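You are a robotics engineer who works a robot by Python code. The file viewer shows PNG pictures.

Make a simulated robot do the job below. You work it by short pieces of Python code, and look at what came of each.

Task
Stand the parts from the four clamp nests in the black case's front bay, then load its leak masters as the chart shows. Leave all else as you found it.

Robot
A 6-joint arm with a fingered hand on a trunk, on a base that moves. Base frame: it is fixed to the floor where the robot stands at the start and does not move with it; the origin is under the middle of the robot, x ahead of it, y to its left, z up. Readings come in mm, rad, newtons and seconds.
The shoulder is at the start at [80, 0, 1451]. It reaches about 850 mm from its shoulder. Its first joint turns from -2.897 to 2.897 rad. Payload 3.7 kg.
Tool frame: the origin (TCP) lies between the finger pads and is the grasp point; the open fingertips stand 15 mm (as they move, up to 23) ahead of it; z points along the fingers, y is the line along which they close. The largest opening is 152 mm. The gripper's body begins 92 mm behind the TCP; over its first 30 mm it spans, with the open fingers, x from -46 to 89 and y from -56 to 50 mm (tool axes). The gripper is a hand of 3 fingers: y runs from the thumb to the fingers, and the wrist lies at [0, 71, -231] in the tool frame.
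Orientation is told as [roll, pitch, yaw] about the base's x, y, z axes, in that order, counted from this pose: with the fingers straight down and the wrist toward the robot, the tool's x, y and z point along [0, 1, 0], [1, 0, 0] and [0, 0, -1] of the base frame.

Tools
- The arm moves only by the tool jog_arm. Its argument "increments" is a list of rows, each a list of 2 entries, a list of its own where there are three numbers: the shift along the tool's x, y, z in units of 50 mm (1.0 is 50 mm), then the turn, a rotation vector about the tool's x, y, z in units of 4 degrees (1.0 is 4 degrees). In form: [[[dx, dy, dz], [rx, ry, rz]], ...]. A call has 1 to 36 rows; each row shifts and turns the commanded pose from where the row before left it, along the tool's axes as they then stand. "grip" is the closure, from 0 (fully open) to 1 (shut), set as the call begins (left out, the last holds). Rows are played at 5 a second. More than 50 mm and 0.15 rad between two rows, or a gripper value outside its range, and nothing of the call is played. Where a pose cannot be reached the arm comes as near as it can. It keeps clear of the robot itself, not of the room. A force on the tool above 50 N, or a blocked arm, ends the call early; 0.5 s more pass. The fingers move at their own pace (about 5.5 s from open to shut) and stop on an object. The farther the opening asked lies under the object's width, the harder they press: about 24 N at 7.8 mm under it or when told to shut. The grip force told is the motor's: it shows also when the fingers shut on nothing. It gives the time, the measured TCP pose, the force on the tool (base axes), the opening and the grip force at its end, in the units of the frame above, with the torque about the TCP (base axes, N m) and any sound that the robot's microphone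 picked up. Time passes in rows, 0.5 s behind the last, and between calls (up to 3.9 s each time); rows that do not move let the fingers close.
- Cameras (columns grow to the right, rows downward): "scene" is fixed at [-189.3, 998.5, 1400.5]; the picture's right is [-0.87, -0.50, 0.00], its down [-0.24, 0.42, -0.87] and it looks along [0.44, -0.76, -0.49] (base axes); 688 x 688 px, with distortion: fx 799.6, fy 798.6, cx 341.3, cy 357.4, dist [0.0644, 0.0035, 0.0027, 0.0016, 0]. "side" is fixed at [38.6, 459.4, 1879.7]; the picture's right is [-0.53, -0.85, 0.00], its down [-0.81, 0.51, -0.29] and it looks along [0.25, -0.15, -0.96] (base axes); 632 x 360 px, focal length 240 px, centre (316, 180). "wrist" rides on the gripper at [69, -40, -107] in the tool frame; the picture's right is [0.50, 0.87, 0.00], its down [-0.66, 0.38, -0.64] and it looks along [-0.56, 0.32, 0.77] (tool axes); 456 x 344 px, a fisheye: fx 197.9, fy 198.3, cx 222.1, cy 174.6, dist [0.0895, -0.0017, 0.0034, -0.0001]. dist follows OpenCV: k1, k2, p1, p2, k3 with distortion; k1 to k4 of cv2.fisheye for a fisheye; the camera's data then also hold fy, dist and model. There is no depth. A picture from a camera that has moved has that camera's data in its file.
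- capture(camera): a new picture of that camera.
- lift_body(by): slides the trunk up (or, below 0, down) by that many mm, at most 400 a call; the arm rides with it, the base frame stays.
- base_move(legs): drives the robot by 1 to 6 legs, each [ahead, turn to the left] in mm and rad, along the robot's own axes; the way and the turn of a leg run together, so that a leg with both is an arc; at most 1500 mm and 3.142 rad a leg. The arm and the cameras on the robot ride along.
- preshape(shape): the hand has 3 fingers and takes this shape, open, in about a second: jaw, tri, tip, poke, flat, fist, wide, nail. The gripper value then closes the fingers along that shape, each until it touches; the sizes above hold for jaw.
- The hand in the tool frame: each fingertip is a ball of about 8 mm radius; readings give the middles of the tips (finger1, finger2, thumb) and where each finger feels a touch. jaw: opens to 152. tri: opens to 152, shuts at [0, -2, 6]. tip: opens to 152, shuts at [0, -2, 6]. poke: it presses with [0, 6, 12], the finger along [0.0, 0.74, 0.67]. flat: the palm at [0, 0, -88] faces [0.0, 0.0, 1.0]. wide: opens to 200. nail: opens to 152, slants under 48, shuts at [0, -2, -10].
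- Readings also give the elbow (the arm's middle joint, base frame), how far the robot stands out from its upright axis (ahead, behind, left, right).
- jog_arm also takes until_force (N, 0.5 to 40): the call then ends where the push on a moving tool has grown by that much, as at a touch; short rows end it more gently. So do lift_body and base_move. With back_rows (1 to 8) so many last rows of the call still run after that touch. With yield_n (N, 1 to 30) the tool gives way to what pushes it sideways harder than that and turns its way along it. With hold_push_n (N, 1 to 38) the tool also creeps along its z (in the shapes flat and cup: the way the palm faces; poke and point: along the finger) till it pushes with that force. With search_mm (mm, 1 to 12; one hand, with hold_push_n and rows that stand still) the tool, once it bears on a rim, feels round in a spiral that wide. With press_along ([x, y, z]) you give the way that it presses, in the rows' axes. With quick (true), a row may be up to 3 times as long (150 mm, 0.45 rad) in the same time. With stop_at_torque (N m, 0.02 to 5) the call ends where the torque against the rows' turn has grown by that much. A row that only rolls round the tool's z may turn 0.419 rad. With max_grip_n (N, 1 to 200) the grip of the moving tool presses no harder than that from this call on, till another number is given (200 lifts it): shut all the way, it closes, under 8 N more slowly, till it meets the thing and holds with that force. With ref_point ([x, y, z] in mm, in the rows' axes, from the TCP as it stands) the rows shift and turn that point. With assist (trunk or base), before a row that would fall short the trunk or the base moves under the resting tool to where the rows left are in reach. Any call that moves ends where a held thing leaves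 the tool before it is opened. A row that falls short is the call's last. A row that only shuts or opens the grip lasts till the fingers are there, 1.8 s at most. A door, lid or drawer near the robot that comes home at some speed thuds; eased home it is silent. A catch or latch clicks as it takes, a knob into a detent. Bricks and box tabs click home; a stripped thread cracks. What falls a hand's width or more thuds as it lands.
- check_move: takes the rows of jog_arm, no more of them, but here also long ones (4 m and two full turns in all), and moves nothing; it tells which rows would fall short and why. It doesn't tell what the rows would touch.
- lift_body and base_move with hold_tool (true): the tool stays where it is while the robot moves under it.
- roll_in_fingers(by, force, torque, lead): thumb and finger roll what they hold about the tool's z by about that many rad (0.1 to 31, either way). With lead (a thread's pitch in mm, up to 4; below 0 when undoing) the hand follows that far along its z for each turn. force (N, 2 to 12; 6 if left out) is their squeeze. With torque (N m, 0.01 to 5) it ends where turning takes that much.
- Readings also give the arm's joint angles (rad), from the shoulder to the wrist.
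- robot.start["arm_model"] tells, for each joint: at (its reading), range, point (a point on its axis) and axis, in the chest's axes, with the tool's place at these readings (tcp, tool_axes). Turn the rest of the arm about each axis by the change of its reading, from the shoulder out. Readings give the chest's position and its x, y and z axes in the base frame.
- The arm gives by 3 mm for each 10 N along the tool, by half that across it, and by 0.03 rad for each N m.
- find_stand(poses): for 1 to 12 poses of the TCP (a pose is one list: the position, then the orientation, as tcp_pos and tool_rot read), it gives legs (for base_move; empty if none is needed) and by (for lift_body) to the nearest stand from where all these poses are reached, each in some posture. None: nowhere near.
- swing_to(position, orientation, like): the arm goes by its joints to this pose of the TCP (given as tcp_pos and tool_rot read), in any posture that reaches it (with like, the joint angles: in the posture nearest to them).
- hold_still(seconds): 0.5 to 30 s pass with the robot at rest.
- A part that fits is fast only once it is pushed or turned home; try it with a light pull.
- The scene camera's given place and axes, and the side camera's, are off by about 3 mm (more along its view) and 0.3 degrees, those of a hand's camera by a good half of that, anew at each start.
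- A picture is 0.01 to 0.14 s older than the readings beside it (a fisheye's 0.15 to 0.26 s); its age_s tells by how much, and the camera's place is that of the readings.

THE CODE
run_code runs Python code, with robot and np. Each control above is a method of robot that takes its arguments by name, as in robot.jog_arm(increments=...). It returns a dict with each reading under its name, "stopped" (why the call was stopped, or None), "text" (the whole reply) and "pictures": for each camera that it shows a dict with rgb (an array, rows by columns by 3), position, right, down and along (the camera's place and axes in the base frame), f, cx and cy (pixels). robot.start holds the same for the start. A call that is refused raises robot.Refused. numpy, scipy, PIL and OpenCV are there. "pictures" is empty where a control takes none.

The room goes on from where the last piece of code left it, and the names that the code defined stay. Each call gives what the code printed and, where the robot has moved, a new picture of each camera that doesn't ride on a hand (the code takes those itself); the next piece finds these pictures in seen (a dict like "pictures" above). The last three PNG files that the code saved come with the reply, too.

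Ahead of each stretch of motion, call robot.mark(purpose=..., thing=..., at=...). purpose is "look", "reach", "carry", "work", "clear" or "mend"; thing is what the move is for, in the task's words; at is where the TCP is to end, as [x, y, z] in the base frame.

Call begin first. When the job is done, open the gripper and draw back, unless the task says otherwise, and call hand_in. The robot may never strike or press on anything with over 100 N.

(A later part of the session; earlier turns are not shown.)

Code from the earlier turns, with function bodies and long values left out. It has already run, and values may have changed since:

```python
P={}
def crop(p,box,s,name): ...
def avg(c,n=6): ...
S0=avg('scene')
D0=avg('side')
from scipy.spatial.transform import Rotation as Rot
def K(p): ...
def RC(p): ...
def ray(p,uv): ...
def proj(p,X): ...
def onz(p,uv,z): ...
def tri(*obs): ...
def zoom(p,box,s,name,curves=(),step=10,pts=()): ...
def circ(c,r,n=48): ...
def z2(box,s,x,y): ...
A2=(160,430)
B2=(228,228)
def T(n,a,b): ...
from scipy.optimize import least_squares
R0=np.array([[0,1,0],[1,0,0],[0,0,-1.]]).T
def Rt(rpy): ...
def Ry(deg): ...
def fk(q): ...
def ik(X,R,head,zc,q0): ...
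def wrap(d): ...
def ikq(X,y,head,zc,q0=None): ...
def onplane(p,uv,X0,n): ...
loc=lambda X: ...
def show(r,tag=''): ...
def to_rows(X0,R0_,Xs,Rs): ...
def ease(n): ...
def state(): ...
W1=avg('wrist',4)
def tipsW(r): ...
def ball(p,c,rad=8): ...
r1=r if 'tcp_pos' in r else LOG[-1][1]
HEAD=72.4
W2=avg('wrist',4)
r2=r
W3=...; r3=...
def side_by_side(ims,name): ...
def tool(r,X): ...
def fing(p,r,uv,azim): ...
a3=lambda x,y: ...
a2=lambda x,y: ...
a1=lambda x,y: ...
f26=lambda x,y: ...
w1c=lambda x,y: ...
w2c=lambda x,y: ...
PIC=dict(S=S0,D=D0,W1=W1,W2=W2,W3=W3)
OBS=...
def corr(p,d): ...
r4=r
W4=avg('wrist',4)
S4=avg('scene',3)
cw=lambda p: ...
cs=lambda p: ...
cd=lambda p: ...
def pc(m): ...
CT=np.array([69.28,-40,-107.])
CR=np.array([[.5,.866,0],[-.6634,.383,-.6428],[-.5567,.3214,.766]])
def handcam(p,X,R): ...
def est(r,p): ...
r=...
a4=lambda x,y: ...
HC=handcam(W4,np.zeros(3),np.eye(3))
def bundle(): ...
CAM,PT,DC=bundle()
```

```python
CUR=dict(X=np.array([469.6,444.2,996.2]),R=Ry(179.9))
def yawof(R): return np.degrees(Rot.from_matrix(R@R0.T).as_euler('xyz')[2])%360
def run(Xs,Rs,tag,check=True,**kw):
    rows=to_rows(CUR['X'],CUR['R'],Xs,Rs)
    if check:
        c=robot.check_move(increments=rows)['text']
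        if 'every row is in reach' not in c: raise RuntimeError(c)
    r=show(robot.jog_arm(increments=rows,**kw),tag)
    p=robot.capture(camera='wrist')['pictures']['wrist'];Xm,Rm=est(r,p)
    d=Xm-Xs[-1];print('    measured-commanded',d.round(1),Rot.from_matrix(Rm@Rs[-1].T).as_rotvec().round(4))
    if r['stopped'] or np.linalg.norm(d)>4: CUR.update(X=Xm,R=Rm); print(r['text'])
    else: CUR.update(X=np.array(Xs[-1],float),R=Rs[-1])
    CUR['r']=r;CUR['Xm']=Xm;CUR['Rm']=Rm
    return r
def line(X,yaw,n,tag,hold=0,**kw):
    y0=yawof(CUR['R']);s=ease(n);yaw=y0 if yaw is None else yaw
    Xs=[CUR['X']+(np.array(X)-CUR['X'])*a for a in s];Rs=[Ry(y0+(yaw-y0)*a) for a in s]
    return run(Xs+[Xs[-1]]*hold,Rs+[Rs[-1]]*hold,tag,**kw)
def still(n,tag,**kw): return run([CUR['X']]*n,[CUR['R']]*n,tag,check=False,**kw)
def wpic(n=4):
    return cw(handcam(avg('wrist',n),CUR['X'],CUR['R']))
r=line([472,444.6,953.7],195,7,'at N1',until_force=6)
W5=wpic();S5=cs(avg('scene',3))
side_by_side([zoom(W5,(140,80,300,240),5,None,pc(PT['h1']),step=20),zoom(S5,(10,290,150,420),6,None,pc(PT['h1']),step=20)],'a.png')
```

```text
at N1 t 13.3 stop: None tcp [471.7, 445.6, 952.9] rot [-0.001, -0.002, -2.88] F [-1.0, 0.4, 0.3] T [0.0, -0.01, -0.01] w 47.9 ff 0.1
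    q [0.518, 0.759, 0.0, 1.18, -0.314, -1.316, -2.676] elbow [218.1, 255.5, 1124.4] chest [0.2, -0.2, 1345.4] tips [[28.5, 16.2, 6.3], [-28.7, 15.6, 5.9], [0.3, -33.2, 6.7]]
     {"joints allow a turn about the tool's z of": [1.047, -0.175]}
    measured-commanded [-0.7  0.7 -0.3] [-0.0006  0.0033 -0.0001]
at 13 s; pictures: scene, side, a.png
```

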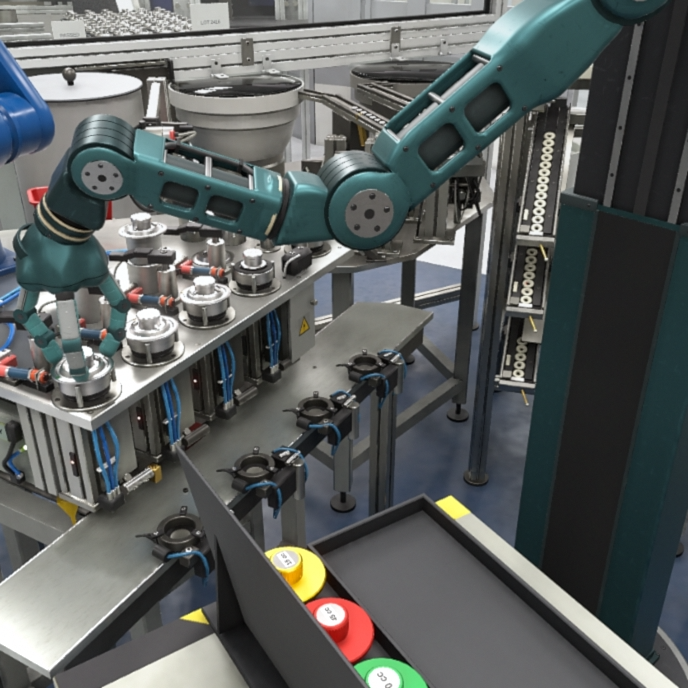

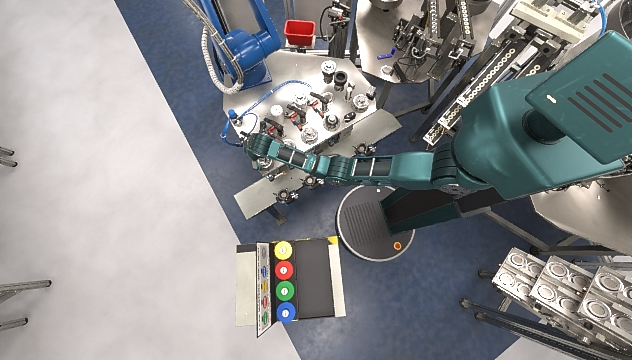

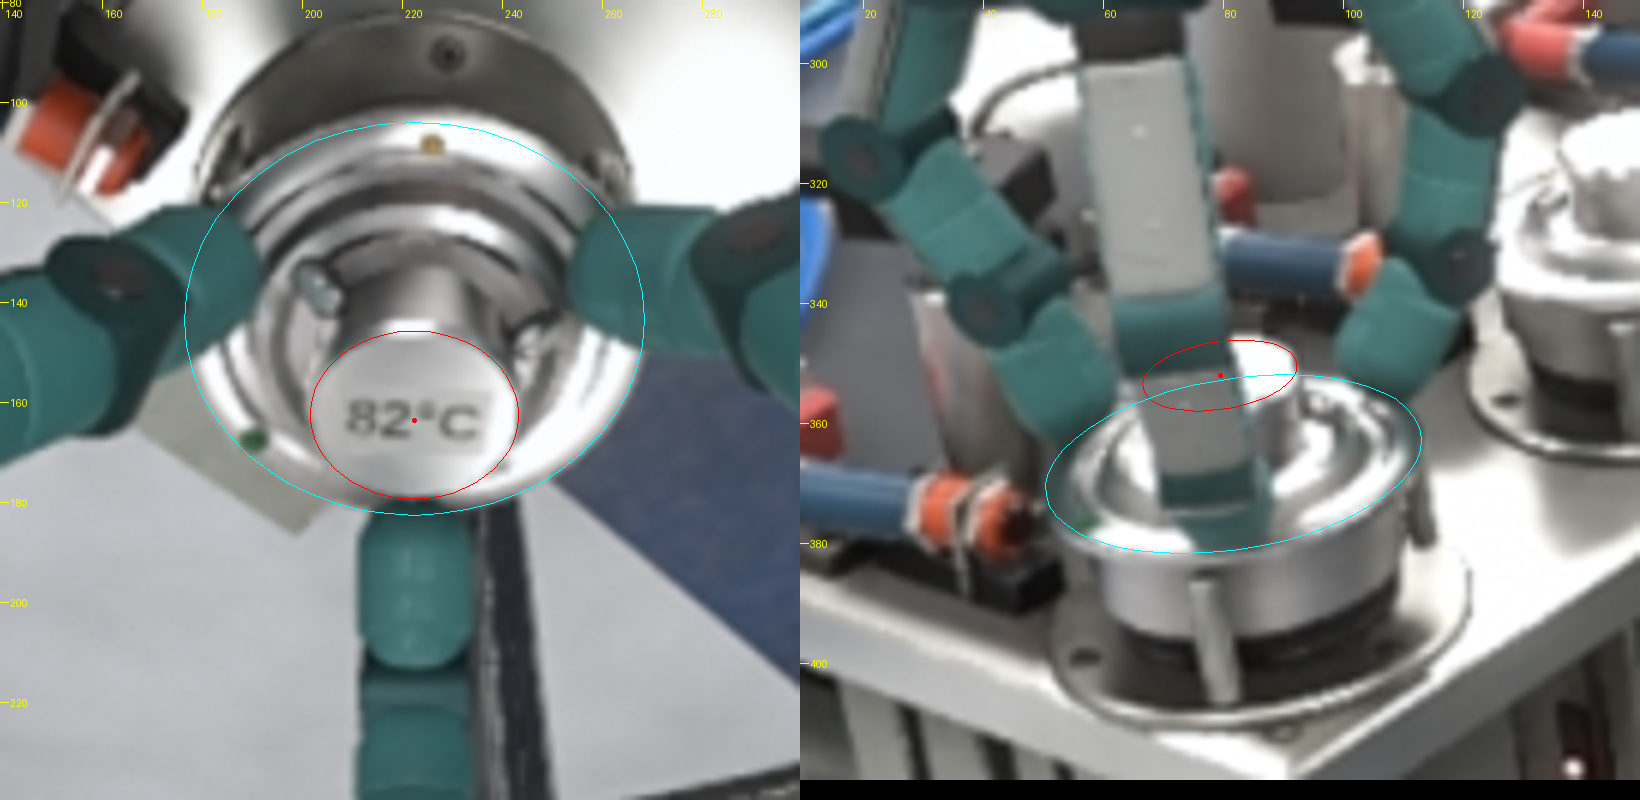

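```python
r=still(1,'grip1',grip=1.0,max_grip_n=20)
print(r['text'])
W6=wpic()
ims=[zoom(W6,(140,80,300,240),5,None,pc(PT['h1']),step=20)]
G={}
G['N1']=dict(X=CUR['X'].copy(),Xm=CUR['Xm'],F=r['force'],pre=W5,post=W6)
if 20<r['width']<32 and np.linalg.norm(r['force'])<15:
    robot.mark(purpose='carry',thing='part from the first clamp nest',at=[-112,572,902])
    r=line(CUR['X']+[0,0,52],None,6,'lift1',until_force=15)
    W7=wpic();S7=cs(avg('scene',3));h=CUR['X']+[0,0,.2]
    ims+=[zoom(W7,(140,40,300,200),5,None,pc(h),step=20)]
    zoom(S7,(10,270,150,420),7,'b.png',pc(h),step=20)
side_by_side(ims,'a.png')
```

```text
grip1 t 14.4 stop: None tcp [470.8, 444.6, 955.4] rot [-0.003, -0.002, -2.882] F [-1.5, -0.2, 3.9] T [0.03, 0.06, -0.02] w 30.7 ff 5.0
    q [0.518, 0.761, 0.0, 1.182, -0.312, -1.318, -2.676] elbow [218.1, 255.5, 1124.4] chest [-2.1, -0.5, 1345.8] tips [[20.6, 12.5, 5.8], [-21.0, 12.6, 6.4], [0.5, -21.9, 6.1]]
     {'mean force': [-0.17, -0.15, 0.92], 'touch': [[17.8, 11.7, 14.8], [-21.0, 10.0, 16.6], [-0.4, -16.8, 6.9]], "joints allow a turn about the tool's z of": [1.047, -0.175]}
    measured-commanded [-1.3 -0.1  2. ] [ 0.003   0.0026 -0.0021]
time: 14.4
tcp_pos: [470.8, 444.6, 955.4]
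tool_rot: [-0.003, -0.002, -2.882]
force: [-1.5, -0.2, 3.9]
mean force: [-0.17, -0.15, 0.92]
wrist_torque: [0.03, 0.06, -0.02]
width: 30.7
finger_force: 5.0
shape: jaw
fingertips: [[20.6, 12.5, 5.8], [-21.0, 12.6, 6.4], [0.5, -21.9, 6.1]]
touch: [[17.8, 11.7, 14.8], [-21.0, 10.0, 16.6], [-0.4, -16.8, 6.9]]
joint angles: [0.518, 0.761, 0.0, 1.182, -0.312, -1.318, -2.676]
elbow: [218.1, 255.5, 1124.4]
joints allow a turn about the tool's z of: [1.047, -0.175]
trunk travel left (down, up): [-707.0, 133.0]
robot x, y, heading: [1.4, -0.0, 1.26]
stands out: [618.0, 268.0, 304.0, 415.0]
chest position: [-2.1, -0.5, 1345.8]
chest axes: [[0.3024, 0.9532, 0.0008], [-0.9532, 0.3024, -0.0005], [-0.0007, -0.0006, 1.0]]
lift1 t 17.0 stop: None tcp [471.3, 443.9, 1006.0] rot [-0.003, -0.002, -2.882] F [-0.1, 0.0, -0.8] T [0.0, 0.03, 0.0] w 28.1 ff 19.4
    q [0.518, 0.812, 0.0, 1.278, -0.305, -1.457, -2.721] elbow [223.5, 261.9, 1138.3] chest [0.3, 0.0, 1345.5] tips [[15.9, 9.5, 4.3], [-17.0, 10.4, 5.0], [-0.5, -19.4, 5.4]]
     {'touch': [[12.2, 6.6, 5.3], [-13.1, 6.7, 4.3], [-0.4, -16.4, 5.7]], "joints allow a turn about the tool's z of": [1.222, -0.175]}
    measured-commanded [-0.7 -0.4 -0.5] [ 0.0018  0.0024 -0.0023]
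at 17 s; pictures: scene, side, b.png, a.png
```

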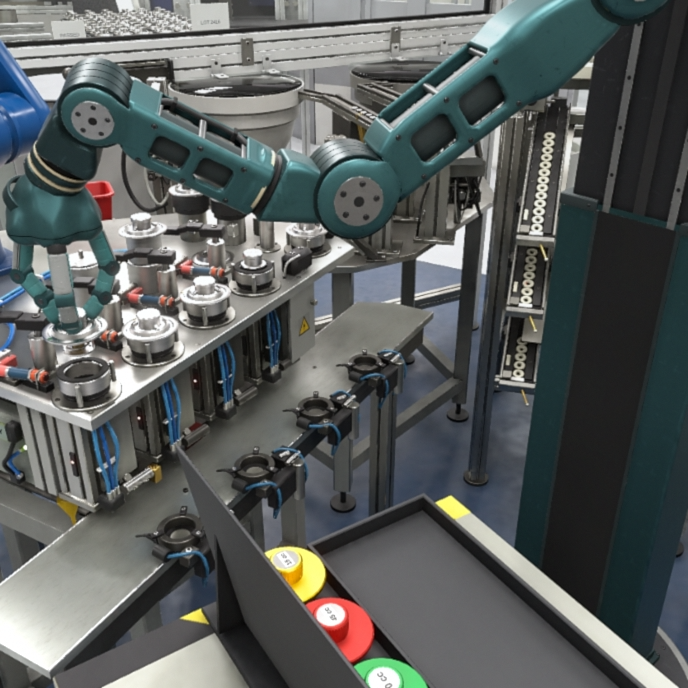

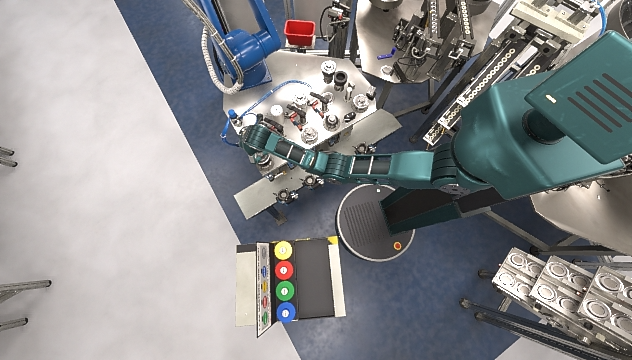

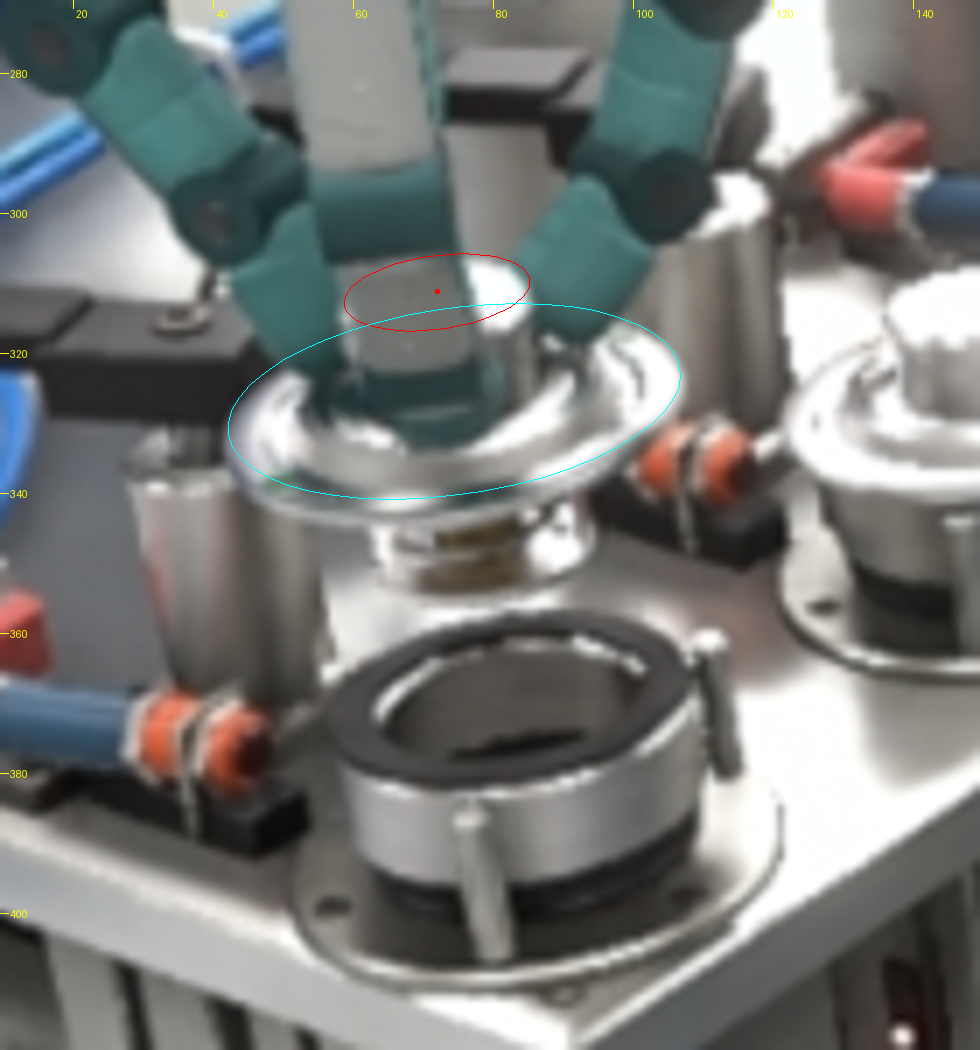

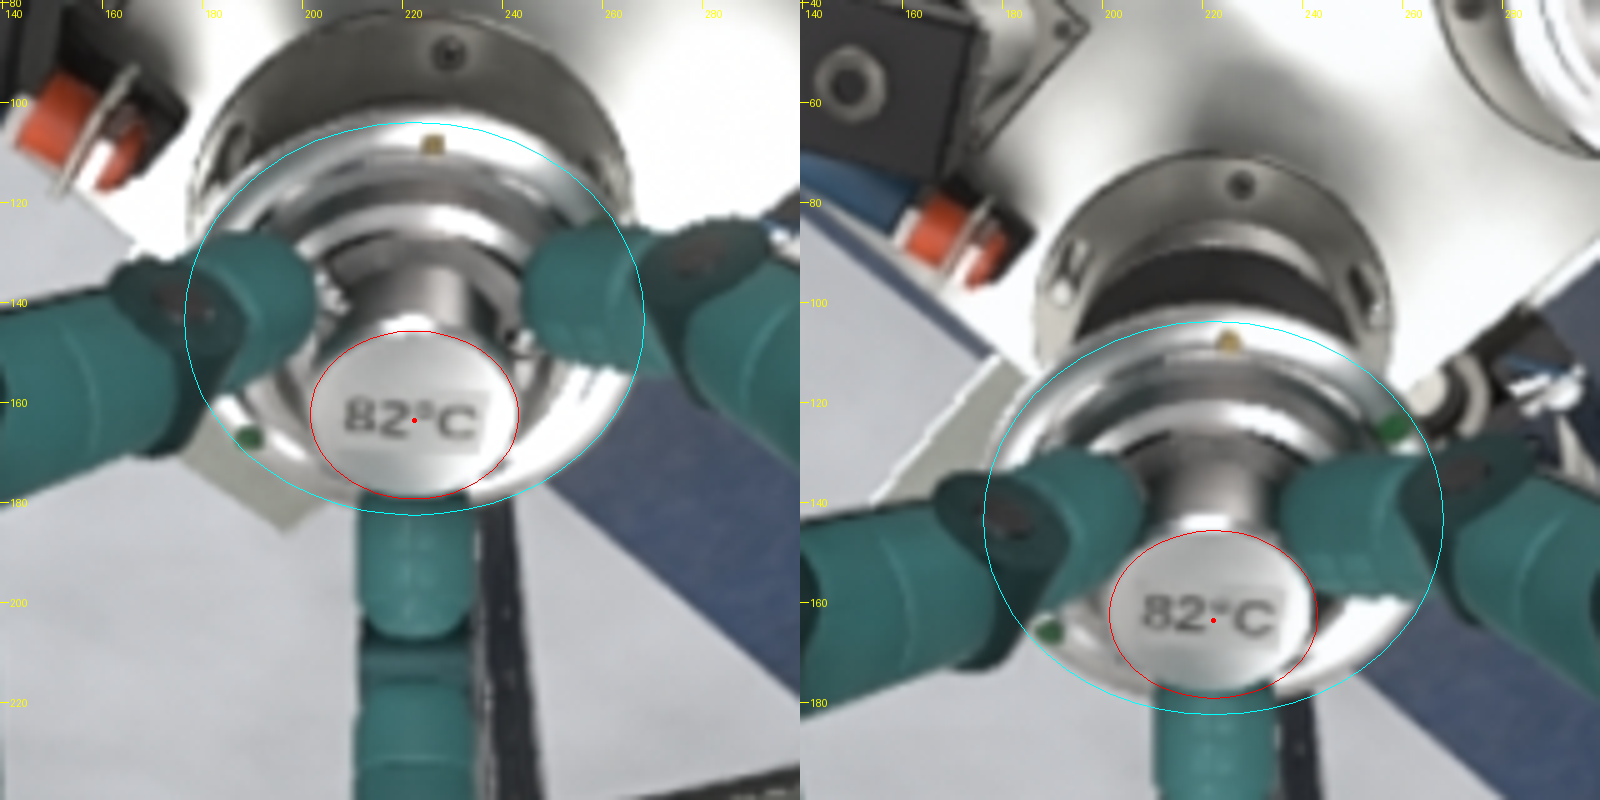

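```python
def fitcirc(p,uvs,fix):
    # horizontal circle; fix = dict(z=..) or dict(r=..) or dict(xy=..)
    uvs=np.array(uvs,float)
    def un(x):
        if 'z' in fix: return np.array([x[0],x[1],fix['z']]),x[2]
        if 'r' in fix: return np.array(x),fix['r']
        return np.array([*fix['xy'],x[0]]),x[1]
    def f(x):
        c,rr=un(x);Q=onz(p,uvs,c[2]);return np.linalg.norm(Q[:,:2]-c[:2],axis=1)-rr
    z0=fix.get('z',fix.get('z0',930));Q=onz(p,uvs,z0).mean(0)
    x0=[Q[0],Q[1],20] if 'z' in fix else Q if 'r' in fix else [z0,20]
    s=least_squares(f,x0);c,rr=un(s.x);return c.round(1),round(rr,1),round(float(np.std(s.fun)),2)
b7=lambda L:[z2((10,270),7,*q) for q in L]
print('foot',fitcirc(S7,b7([(372,562),(400,586),(460,595),(530,587),(580,565),(597,540)]),dict(xy=(472,444.6),z0=960)))
print('flange',fitcirc(S7,b7([(225,440),(280,503),(400,522),(550,497),(650,445),(685,385)]),dict(xy=(472,444.6),z0=985)))
print('nest outer',fitcirc(S7,b7([(326,728),(370,772),(470,785),(600,757),(680,705),(693,668),(640,620),(540,610),(420,640)]),dict(xy=(472,444.6))))
print('nest bore',fitcirc(S7,b7([(375,718),(400,747),(470,760),(570,741),(635,705),(648,675),(600,642),(530,638),(430,667)]),dict(xy=(472,444.6))))
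SC=cs(S0);DCm=cd(D0)
O=onz(SC,z2(A2,4,1054,268),PT['bay'][2]);print('inner corner',O)
for z in(852,854,856): print(onz(SC,z2(A2,4,1052,320),z).round(1))
O[2]=854.5
U=PT['green']-PT['yellow'];U[2]=0;U/=np.linalg.norm(U);V=np.array([U[1],-U[0],0]);print(U,V,np.degrees(np.arctan2(V[1],V[0])))
for q in [(893,90),(596,116),(632,828),(966,795)]: print('bay rim',loc(onz(DCm,z2(B2,9,*q),872)))
print([loc(PT[k]) for k in('yellow','red','green','lid')])
for s_,t_ in[(240,84),(174,44),(108,84),(42,44),(240,44),(174,84),(108,44),(42,84)]:
    X=O+U*s_+V*t_+[0,0,47];out=[]
    for yy in range(170,270,10):
        qs=[ikq(X+[0,0,dz],yy,HEAD,1345.4) for dz in(0,75)]
        if all(e<.5 and q[5]>-1.97 and q[6]>-2.9 for q,e in qs): out.append(yy)
    print(s_,t_,X.round(0),out)
```

```text
foot (array([472. , 444.6, 959.9]), np.float64(17.5), 0.72)
flange (array([472. , 444.6, 983.6]), np.float64(35.1), 0.52)
nest outer (array([472. , 444.6, 931.6]), np.float64(28.8), 0.51)
nest bore (array([472. , 444.6, 931.1]), np.float64(20.6), 0.8)
inner corner [ 60.718376   387.49987969 871.9749912 ]
[ 61.8 384.1 852. ]
[ 60.9 386.3 854. ]
[ 59.9 388.5 856. ]
[-0.89199155  0.45205207  0.        ] [0.45205207 0.89199155 0.        ] 63.12458080260451
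bay rim [ -4.5  -2.1 872. ]
bay rim [ -4.8 133.  872. ]
bay rim [282.4 135.4 872. ]
bay rim [282.5  -3.7 872. ]
[array([ 29.1, 177.2, 901. ]), array([102.9, 177.3, 900.8]), array([176.8, 177.2, 900.6]), array([  -7.3,  250.7, 1030.8])]
240 84 [-115.  571.  902.] [200, 210, 220, 230, 240, 250, 260]
174 44 [-75. 505. 902.] [220, 230, 240, 250, 260]
108 84 [  2. 511. 902.] [210, 220, 230, 240, 250]
42 44 [ 43. 446. 902.] [220, 230, 240]
240 44 [-133.  535.  902.] [210, 220, 230, 240, 250, 260]
174 84 [-57. 541. 902.] [210, 220, 230, 240, 250, 260]
108 44 [-16. 476. 902.] [220, 230, 240, 250]
42 84 [ 61. 481. 902.] [210, 220, 230, 240]
at 17 s; pictures: none, as the robot has not moved
```

```python
def plan(wps,vmax=42,acc=12,blend=45,vend=5):
    # wps: list of [x,y,z,yaw]; blended corners, speed in mm per row
    Pn=np.array([[*CUR['X'],yawof(CUR['R'])]]+[list(w) for w in wps],float);sc=np.array([1,1,1,5.5]);Pn=Pn*sc
    pts=[Pn[0]]
    for i in range(1,len(Pn)-1):
        a,b,c=Pn[i-1:i+2];la,lc=np.linalg.norm((a-b)[:3]),np.linalg.norm((c-b)[:3])
        bl=blend[i-1] if hasattr(blend,'__len__') else blend
        ba,bc=(bl if hasattr(bl,'__len__') else (bl,bl))
        p0=b+(a-b)*min(ba/la,.5 if i>1 else 1);p2=b+(c-b)*min(bc/lc,.5 if i<len(Pn)-2 else 1)
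        for t in np.linspace(0,1,25): pts.append((1-t)**2*p0+2*t*(1-t)*b+t*t*p2)
    pts.append(Pn[-1]);pts=np.array(pts);L=np.r_[0,np.cumsum(np.linalg.norm(np.diff(pts,axis=0),axis=1))]
    s=np.linspace(0,L[-1],max(20,int(L[-1]/2)));Q=np.array([np.interp(s,L,pts[:,k]) for k in range(4)]).T;ds=s[1]
    from scipy.ndimage import gaussian_filter1d
    kap=gaussian_filter1d(np.linalg.norm(np.gradient(np.gradient(Q,ds,axis=0),ds,axis=0),axis=1),2)
    v=np.minimum(vmax,np.sqrt(acc/(kap+1e-9)));v[0]=4;v[-1]=vend
    for i in range(1,len(v)): v[i]=min(v[i],np.sqrt(v[i-1]**2+2*acc*ds))
    for i in range(len(v)-2,-1,-1): v[i]=min(v[i],np.sqrt(v[i+1]**2+2*acc*.6*ds))
    t=np.r_[0,np.cumsum(ds/((v[1:]+v[:-1])/2))];n=int(np.ceil(t[-1]));tt=np.arange(1,n+1)/n*t[-1]
    Z=np.array([np.interp(tt,t,Q[:,k]) for k in range(4)]).T/sc
    return [z[:3] for z in Z],[Ry(z[3]) for z in Z]
def go(wps,tag,pk={},**kw):
    Xs,Rs=plan(wps,**pk);print(len(Xs),'rows');return run(Xs,Rs,tag,**kw)
BAY=[O+U*s_+V*t_ for s_,t_ in[(238,86),(172,43),(106,86),(42,46)]]
b=BAY[0]
r=go([[200,450,1005,205],[b[0],b[1],975,212],[b[0],b[1],912,212]],'over bay 0',pk=dict(blend=[130,45]))
W8=wpic();S8=cs(avg('scene',3))
rim=lambda z:np.array([O+U*a+V*b_+[0,0,z-O[2]] for a,b_ in zip(np.r_[np.linspace(0,278,20),[278]*10,np.linspace(278,0,20),[0]*10],np.r_[[0]*20,np.linspace(0,129,10),[129]*20,np.linspace(129,0,10)])])
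MS={k:PT[k].copy() for k in('yellow','red','green')};MS['blue']=MS['green']+U*73.8
mc=sum([pc(m) for m in MS.values()],[])
zoom(W8,(0,0,456,344),3,'a.png',[(rim(872),'yellow')]+mc,step=50)
zoom(S8,(380,500,688,688),3.5,'b.png',[(rim(872),'yellow')]+pc(CUR['X']),step=50)
```

```text
21 rows
over bay 0 t 21.7 stop: None tcp [-113.4, 573.7, 913.7] rot [0.001, -0.002, -2.587] F [-0.1, 0.2, -1.5] T [-0.03, -0.05, 0.0] w 28.4 ff 19.9
    q [-0.712, 0.672, 0.0, 1.194, -0.691, -1.703, -1.874] elbow [-72.1, 295.3, 1101.3] chest [-0.1, 0.1, 1345.5] tips [[15.9, 9.5, 4.3], [-17.0, 10.4, 5.0], [-0.5, -19.4, 5.4]]
     {'touch': [[11.7, 6.7, 5.3], [-11.9, 7.1, 5.0], [0.4, -16.1, 5.5]], "joints allow a turn about the tool's z of": [1.222, -1.047]}
    measured-commanded [-0.9  1.6  0.7] [-0.0016  0.0029 -0.0039]
at 22 s; pictures: scene, side, a.png, b.png
```

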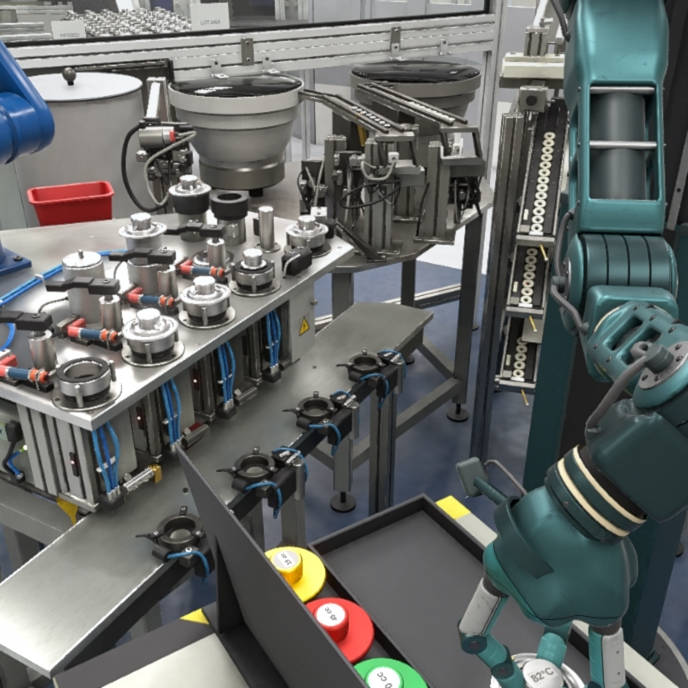

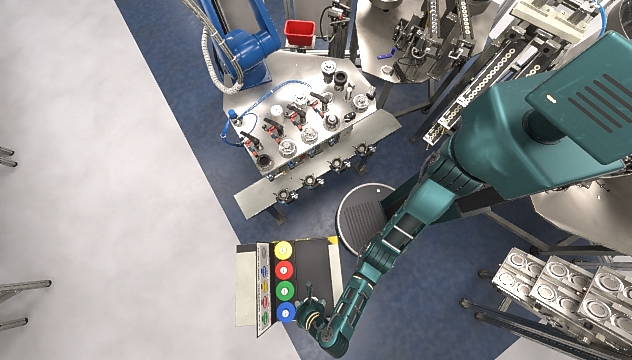

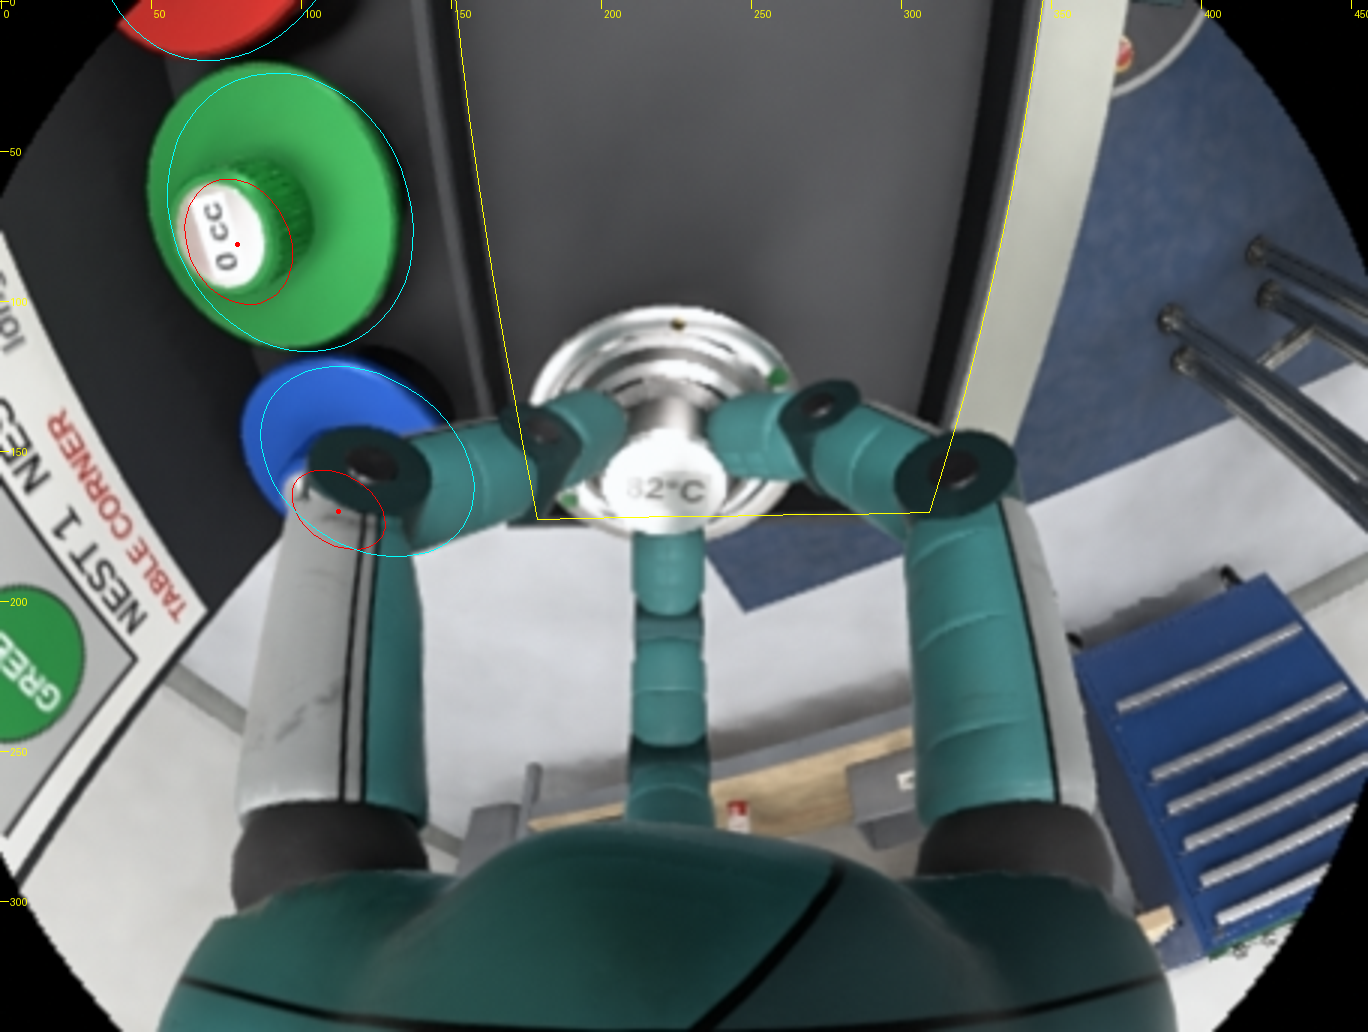

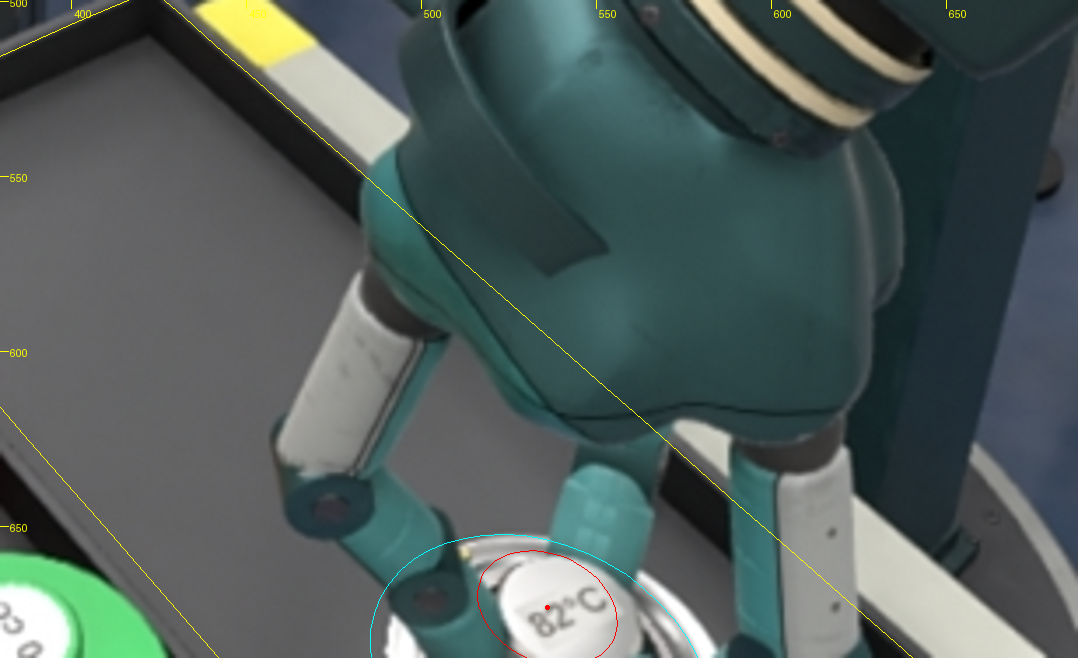

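```python
def down(z,tag,step=3,f=2.5):
    n=int(np.ceil((CUR['X'][2]-z)/step));Xs=[CUR['X']+[0,0,(z-CUR['X'][2])*(i+1)/n] for i in range(n)]
    return run(Xs,[CUR['R']]*n,tag,until_force=f)
r=down(893,'set 1')
W9=wpic()
zoom(W9,(0,0,456,344),2.5,'a.png',[(rim(872),'yellow')]+mc,step=50)
```

```text
set 1 t 23.4 stop: stopped in row 6: the force on the tool changed by as much as was asked; the commanded pose now lies on the row's line, as far along as the tool got tcp [-113.0, 573.7, 901.6] rot [0.0, -0.002, -2.587] F [0.2, 0.1, 0.1] T [0.04, 0.04, 0.0] w 28.5 ff 19.6
    q [-0.71, 0.667, 0.0, 1.164, -0.689, -1.676, -1.854] elbow [-69.9, 297.7, 1102.9] chest [-0.0, -0.1, 1345.5] tips [[15.9, 9.5, 4.3], [-17.0, 10.4, 5.0], [-0.5, -19.4, 5.4]]
     {'touch': [[11.8, 7.0, 5.5], [-13.3, 7.6, 6.1], [0.3, -16.5, 6.7]], "joints allow a turn about the tool's z of": [1.047, -1.047], 'stopped in row 6': "the force on the tool changed by as much as was asked; the commanded pose now lies on the row's line, as far along as the tool got"}
    measured-commanded [-0.8  2.   8.2] [-0.0021  0.0028 -0.0036]
time: 23.4
tcp_pos: [-113.0, 573.7, 901.6]
tool_rot: [0.0, -0.002, -2.587]
force: [0.2, 0.1, 0.1]
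wrist_torque: [0.04, 0.04, 0.0]
width: 28.5
finger_force: 19.6
shape: jaw
fingertips: [[15.9, 9.5, 4.3], [-17.0, 10.4, 5.0], [-0.5, -19.4, 5.4]]
touch: [[11.8, 7.0, 5.5], [-13.3, 7.6, 6.1], [0.3, -16.5, 6.7]]
joint angles: [-0.71, 0.667, 0.0, 1.164, -0.689, -1.676, -1.854]
elbow: [-69.9, 297.7, 1102.9]
joints allow a turn about the tool's z of: [1.047, -1.047]
trunk travel left (down, up): [-707.0, 133.0]
robot x, y, heading: [1.4, -0.0, 1.26]
stands out: [570.0, 268.0, 388.0, 304.0]
chest position: [-0.0, -0.1, 1345.5]
chest axes: [[0.3024, 0.9532, 0.0], [-0.9532, 0.3024, -0.0001], [-0.0001, 0.0, 1.0]]
stopped in row 6: the force on the tool changed by as much as was asked; the commanded pose now lies on the row's line, as far along as the tool got
at 23 s; pictures: scene, side, a.png
```

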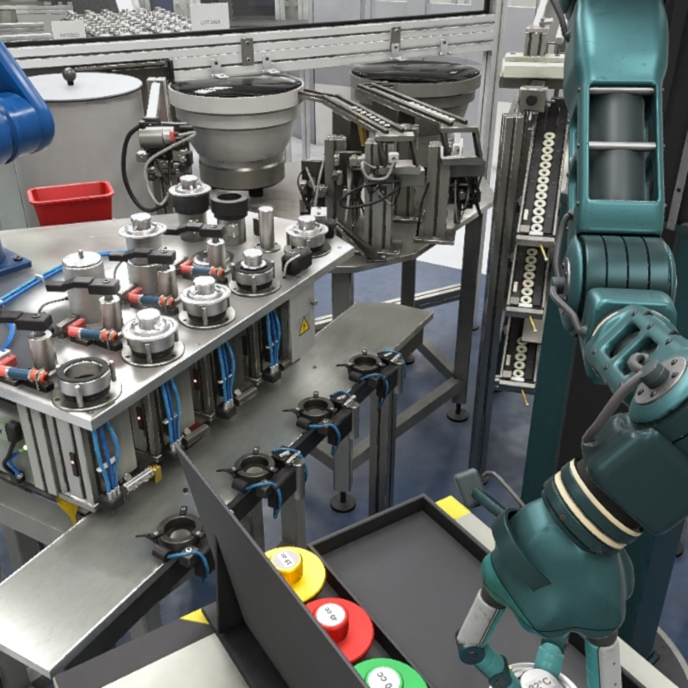

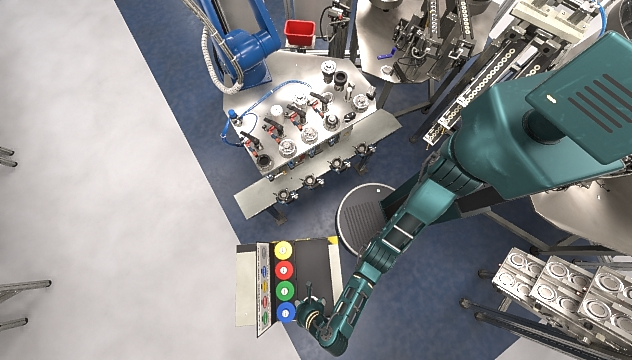

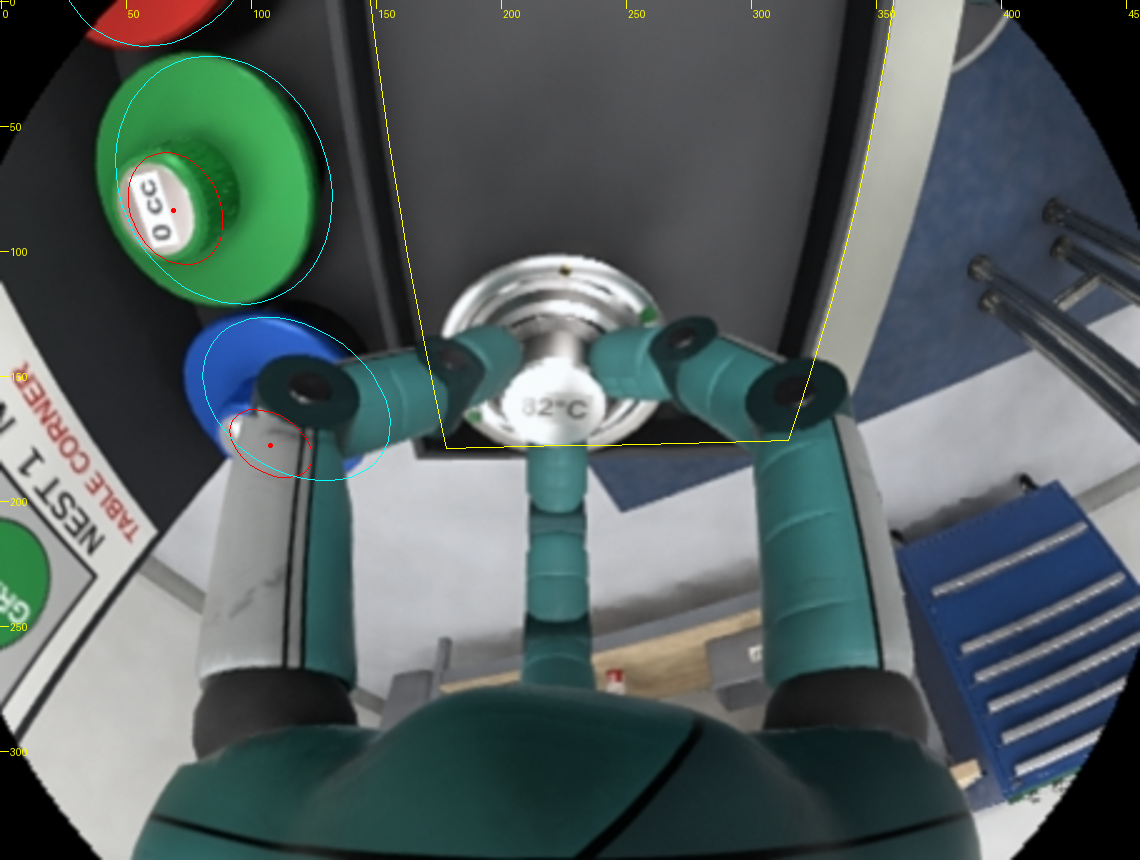

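```python
def mark(p,t,X): robot.mark(purpose=p,thing=t,at=[round(float(x),1) for x in X])
def release(tag,thing):
    mark('clear',thing,CUR['X']);return still(1,tag,grip=0.69)
r=release('open 1','part from the first clamp nest')
assert r['width']>40
h=PT['h2'];mark('reach','part in the second clamp nest',h+[0,0,1.5])
X=CUR['X']
r=go([[X[0],X[1],975,212],[200,440,1005,202],[h[0],h[1],1020,193],[h[0],h[1],985,193]],'over N2',pk=dict(blend=[50,130,(60,33)]))
W10=wpic()
zoom(W10,(90,30,330,230),5,'a.png',pc(h),step=20)
```

```text
open 1 t 24.6 stop: None tcp [-113.0, 573.7, 901.4] rot [0.0, -0.002, -2.587] F [0.6, -0.4, -0.5] T [0.02, -0.02, -0.02] w 48.7 ff 0.1
    q [-0.71, 0.667, 0.0, 1.162, -0.689, -1.674, -1.852] elbow [-69.9, 297.7, 1102.9] chest [-0.0, 0.0, 1345.5] tips [[27.1, 16.1, 5.6], [-28.4, 15.6, 5.7], [-0.5, -32.0, 5.8]]
     {'mean force': [-0.19, -0.37, 0.48], "joints allow a turn about the tool's z of": [1.047, -1.047]}
    measured-commanded [-0.   0.1 -0.2] [-0.0001  0.0001  0.    ]
22 rows
over N2 t 29.4 stop: None tcp [474.0, 331.0, 984.9] rot [-0.007, 0.001, -2.915] F [0.1, 0.0, 0.2] T [0.0, -0.02, 0.03] w 48.7 ff 0.1
    q [0.709, 0.593, 0.0, 1.637, -0.204, -1.559, -2.88] elbow [209.7, 190.7, 1081.5] chest [0.2, -0.1, 1345.5] tips [[28.5, 16.4, 6.0], [-28.4, 15.6, 5.7], [-0.5, -32.0, 5.8]]
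     {"joints allow a turn about the tool's z of": [1.222, 0.0]}
    measured-commanded [-0.3  1.  -0.4] [ 0.007   0.0017 -0.0001]
at 29 s; pictures: scene, side, a.png
```

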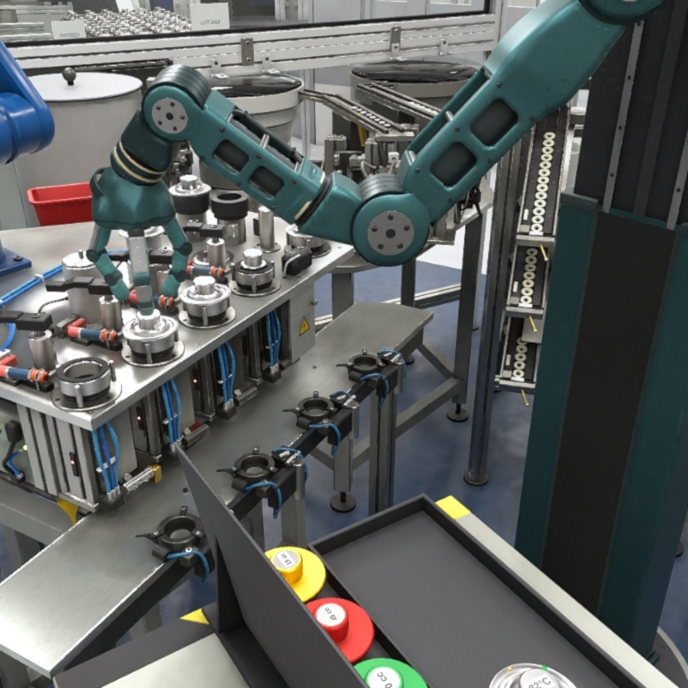

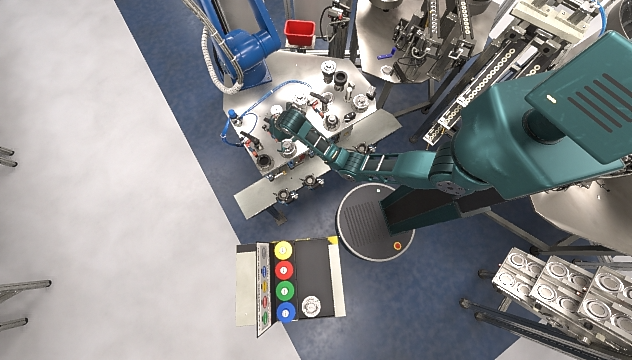

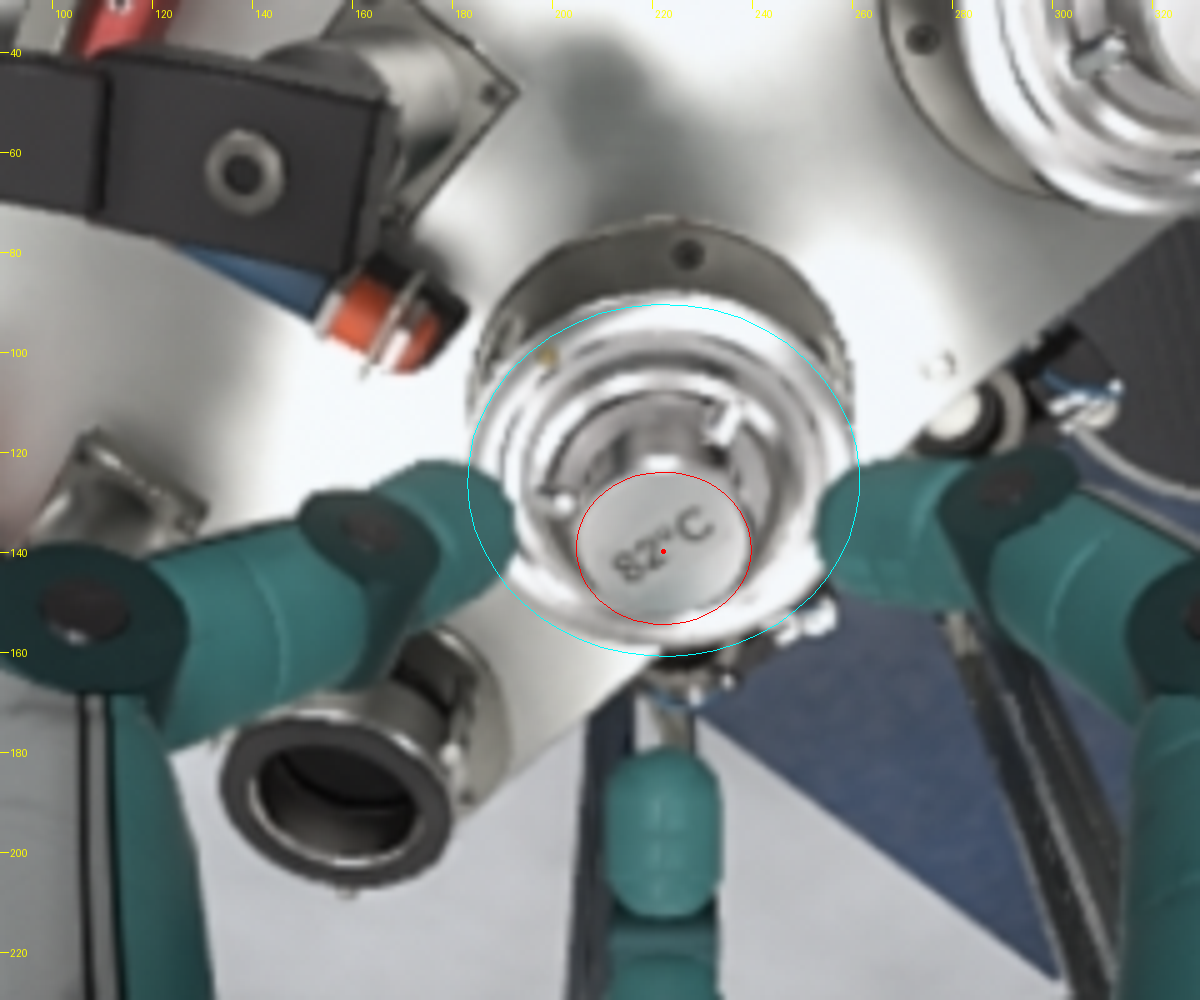

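```python
def run(Xs,Rs,tag,check=True,**kw):
    rows=to_rows(CUR['X'],CUR['R'],Xs,Rs)
    if check:
        c=robot.check_move(increments=rows)['text']
        if 'every row is in reach' not in c: raise RuntimeError(c)
    r=show(robot.jog_arm(increments=rows,**kw),tag)
    p=robot.capture(camera='wrist')['pictures']['wrist'];Xm,Rm=est(r,p)
    d=Xm-Xs[-1];print('    measured-commanded',d.round(1),Rot.from_matrix(Rm@Rs[-1].T).as_rotvec().round(4))
    if r['stopped'] and np.linalg.norm(d[:2])<3.5: CUR.update(X=np.r_[Xs[-1][:2],Xm[2]],R=Rs[-1])
    elif r['stopped'] or np.linalg.norm(d)>4: CUR.update(X=Xm,R=Rm); print('REBASED')
    else: CUR.update(X=np.array(Xs[-1],float),R=Rs[-1])
    CUR['r']=r;CUR['Xm']=Xm;CUR['Rm']=Rm
    return r
def fuse(g=.6):
    CUR['X']=CUR['X']+g*(CUR['Xm']-CUR['X'])
    CUR['R']=Rot.from_rotvec(g*Rot.from_matrix(CUR['Rm']@CUR['R'].T).as_rotvec()).as_matrix()@CUR['R']
fuse();W10=cw(handcam(W10,CUR['X'],CUR['R']))
h=onz(W10,z2((90,30),5,663,545),954);print('h2',h)
print('N1 from here',fitcirc(W10,[z2((90,30),5,*q) for q in[(221,780),(250,838),(310,878),(380,885),(435,855),(452,810)]],dict(z=931.5)))
def pick(h,key,thing,dest,dz=1.2,yaw=None,lift=50):
    r=line(h+[0,0,dz],yaw,5,'at '+key,until_force=6);assert not r['stopped']
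    pre=wpic()
    r=still(5,'grip '+key,grip=1.0,max_grip_n=20);post=wpic()
    G[key]=dict(X=CUR['X'].copy(),Xm=CUR['Xm'],F=r['force'],pre=pre,post=post,h=h)
    ims=[zoom(p,(150,70,295,215),4,None,pc(h),step=20) for p in(pre,post)];side_by_side(ims,'a.png')
    assert 20<r['width']<33 and np.linalg.norm(r['force'])<15
    mark('carry',thing,dest)
    r=line(CUR['X']+[0,0,lift],None,6,'lift '+key,until_force=15)
    up=wpic();G[key]['up']=up
    side_by_side(ims+[zoom(up,(150,70,295,215),4,None,pc(CUR['X']-[0,0,dz]),step=20)],'a.png')
    s=cs(avg('scene',3));G[key]['s']=s;u,v=proj(s,CUR['X']-[0,0,35]).astype(int)
    zoom(s,(u-70,v-70,u+70,v+70),7,'b.png',pc(CUR['X']-[0,0,dz])+[(circ(CUR['X']-[0,0,dz+46],18),'lime')],step=20)
    return r
r=pick(h,'N2','part from the second clamp nest',BAY[1]+[0,0,48])
```

```text
h2 [474.33565457 328.70301847 954.        ]
N1 from here (array([475.1, 441.2, 931.5]), np.float64(27.7), 0.56)
at N2 t 31.1 stop: None tcp [473.4, 329.0, 955.8] rot [0.002, 0.002, -2.915] F [-0.4, -0.3, -0.1] T [0.04, 0.01, -0.01] w 48.7 ff 0.0
    q [0.707, 0.553, 0.0, 1.588, -0.213, -1.47, -2.864] elbow [200.9, 187.1, 1075.1] chest [0.3, -0.1, 1345.5] tips [[28.5, 16.4, 6.0], [-28.4, 15.6, 5.7], [-0.5, -32.0, 5.8]]
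     {"joints allow a turn about the tool's z of": [1.396, 0.0]}
    measured-commanded [-0.5 -0.4  0. ] [-0.0015 -0.002   0.0003]
grip N2 t 33.4 stop: None tcp [475.2, 329.3, 956.9] rot [0.004, 0.001, -2.915] F [-0.2, -1.4, 2.7] T [-0.09, 0.05, -0.05] w 26.6 ff 4.6
    q [0.705, 0.557, 0.0, 1.585, -0.215, -1.475, -2.866] elbow [206.0, 190.2, 1074.2] chest [-0.4, -1.1, 1346.2] tips [[18.0, 10.2, 5.8], [-20.5, 11.8, 4.9], [-0.3, -18.4, 5.6]]
     {'mean force': [-0.36, -0.18, 1.14], 'touch': [[17.1, 9.4, 14.5], [-16.4, 8.5, 7.5], [-0.3, -12.8, 6.0]], "joints allow a turn about the tool's z of": [1.396, 0.0]}
    measured-commanded [-0.1  0.9  1.2] [-0.0036 -0.0009  0.0001]
lift N2 t 36.0 stop: None tcp [475.5, 329.2, 1005.7] rot [0.002, 0.004, -2.915] F [1.0, -0.3, -0.4] T [-0.06, -0.03, -0.01] w 26.9 ff 20.0
    q [0.707, 0.628, 0.0, 1.66, -0.211, -1.613, -2.896] elbow [217.3, 195.8, 1090.8] chest [0.7, -0.1, 1346.0] tips [[14.6, 8.6, 5.0], [-20.0, 11.8, 4.4], [0.2, -17.6, 4.8]]
     {'touch': [[11.5, 7.0, 5.5], [-16.3, 9.3, 5.4], [-1.1, -13.1, 5.7]], "joints allow a turn about the tool's z of": [1.222, 0.0]}
    measured-commanded [ 1.5 -0.1  0.7] [-0.0005 -0.0033  0.0004]
at 36 s; pictures: scene, side, a.png, b.png
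```

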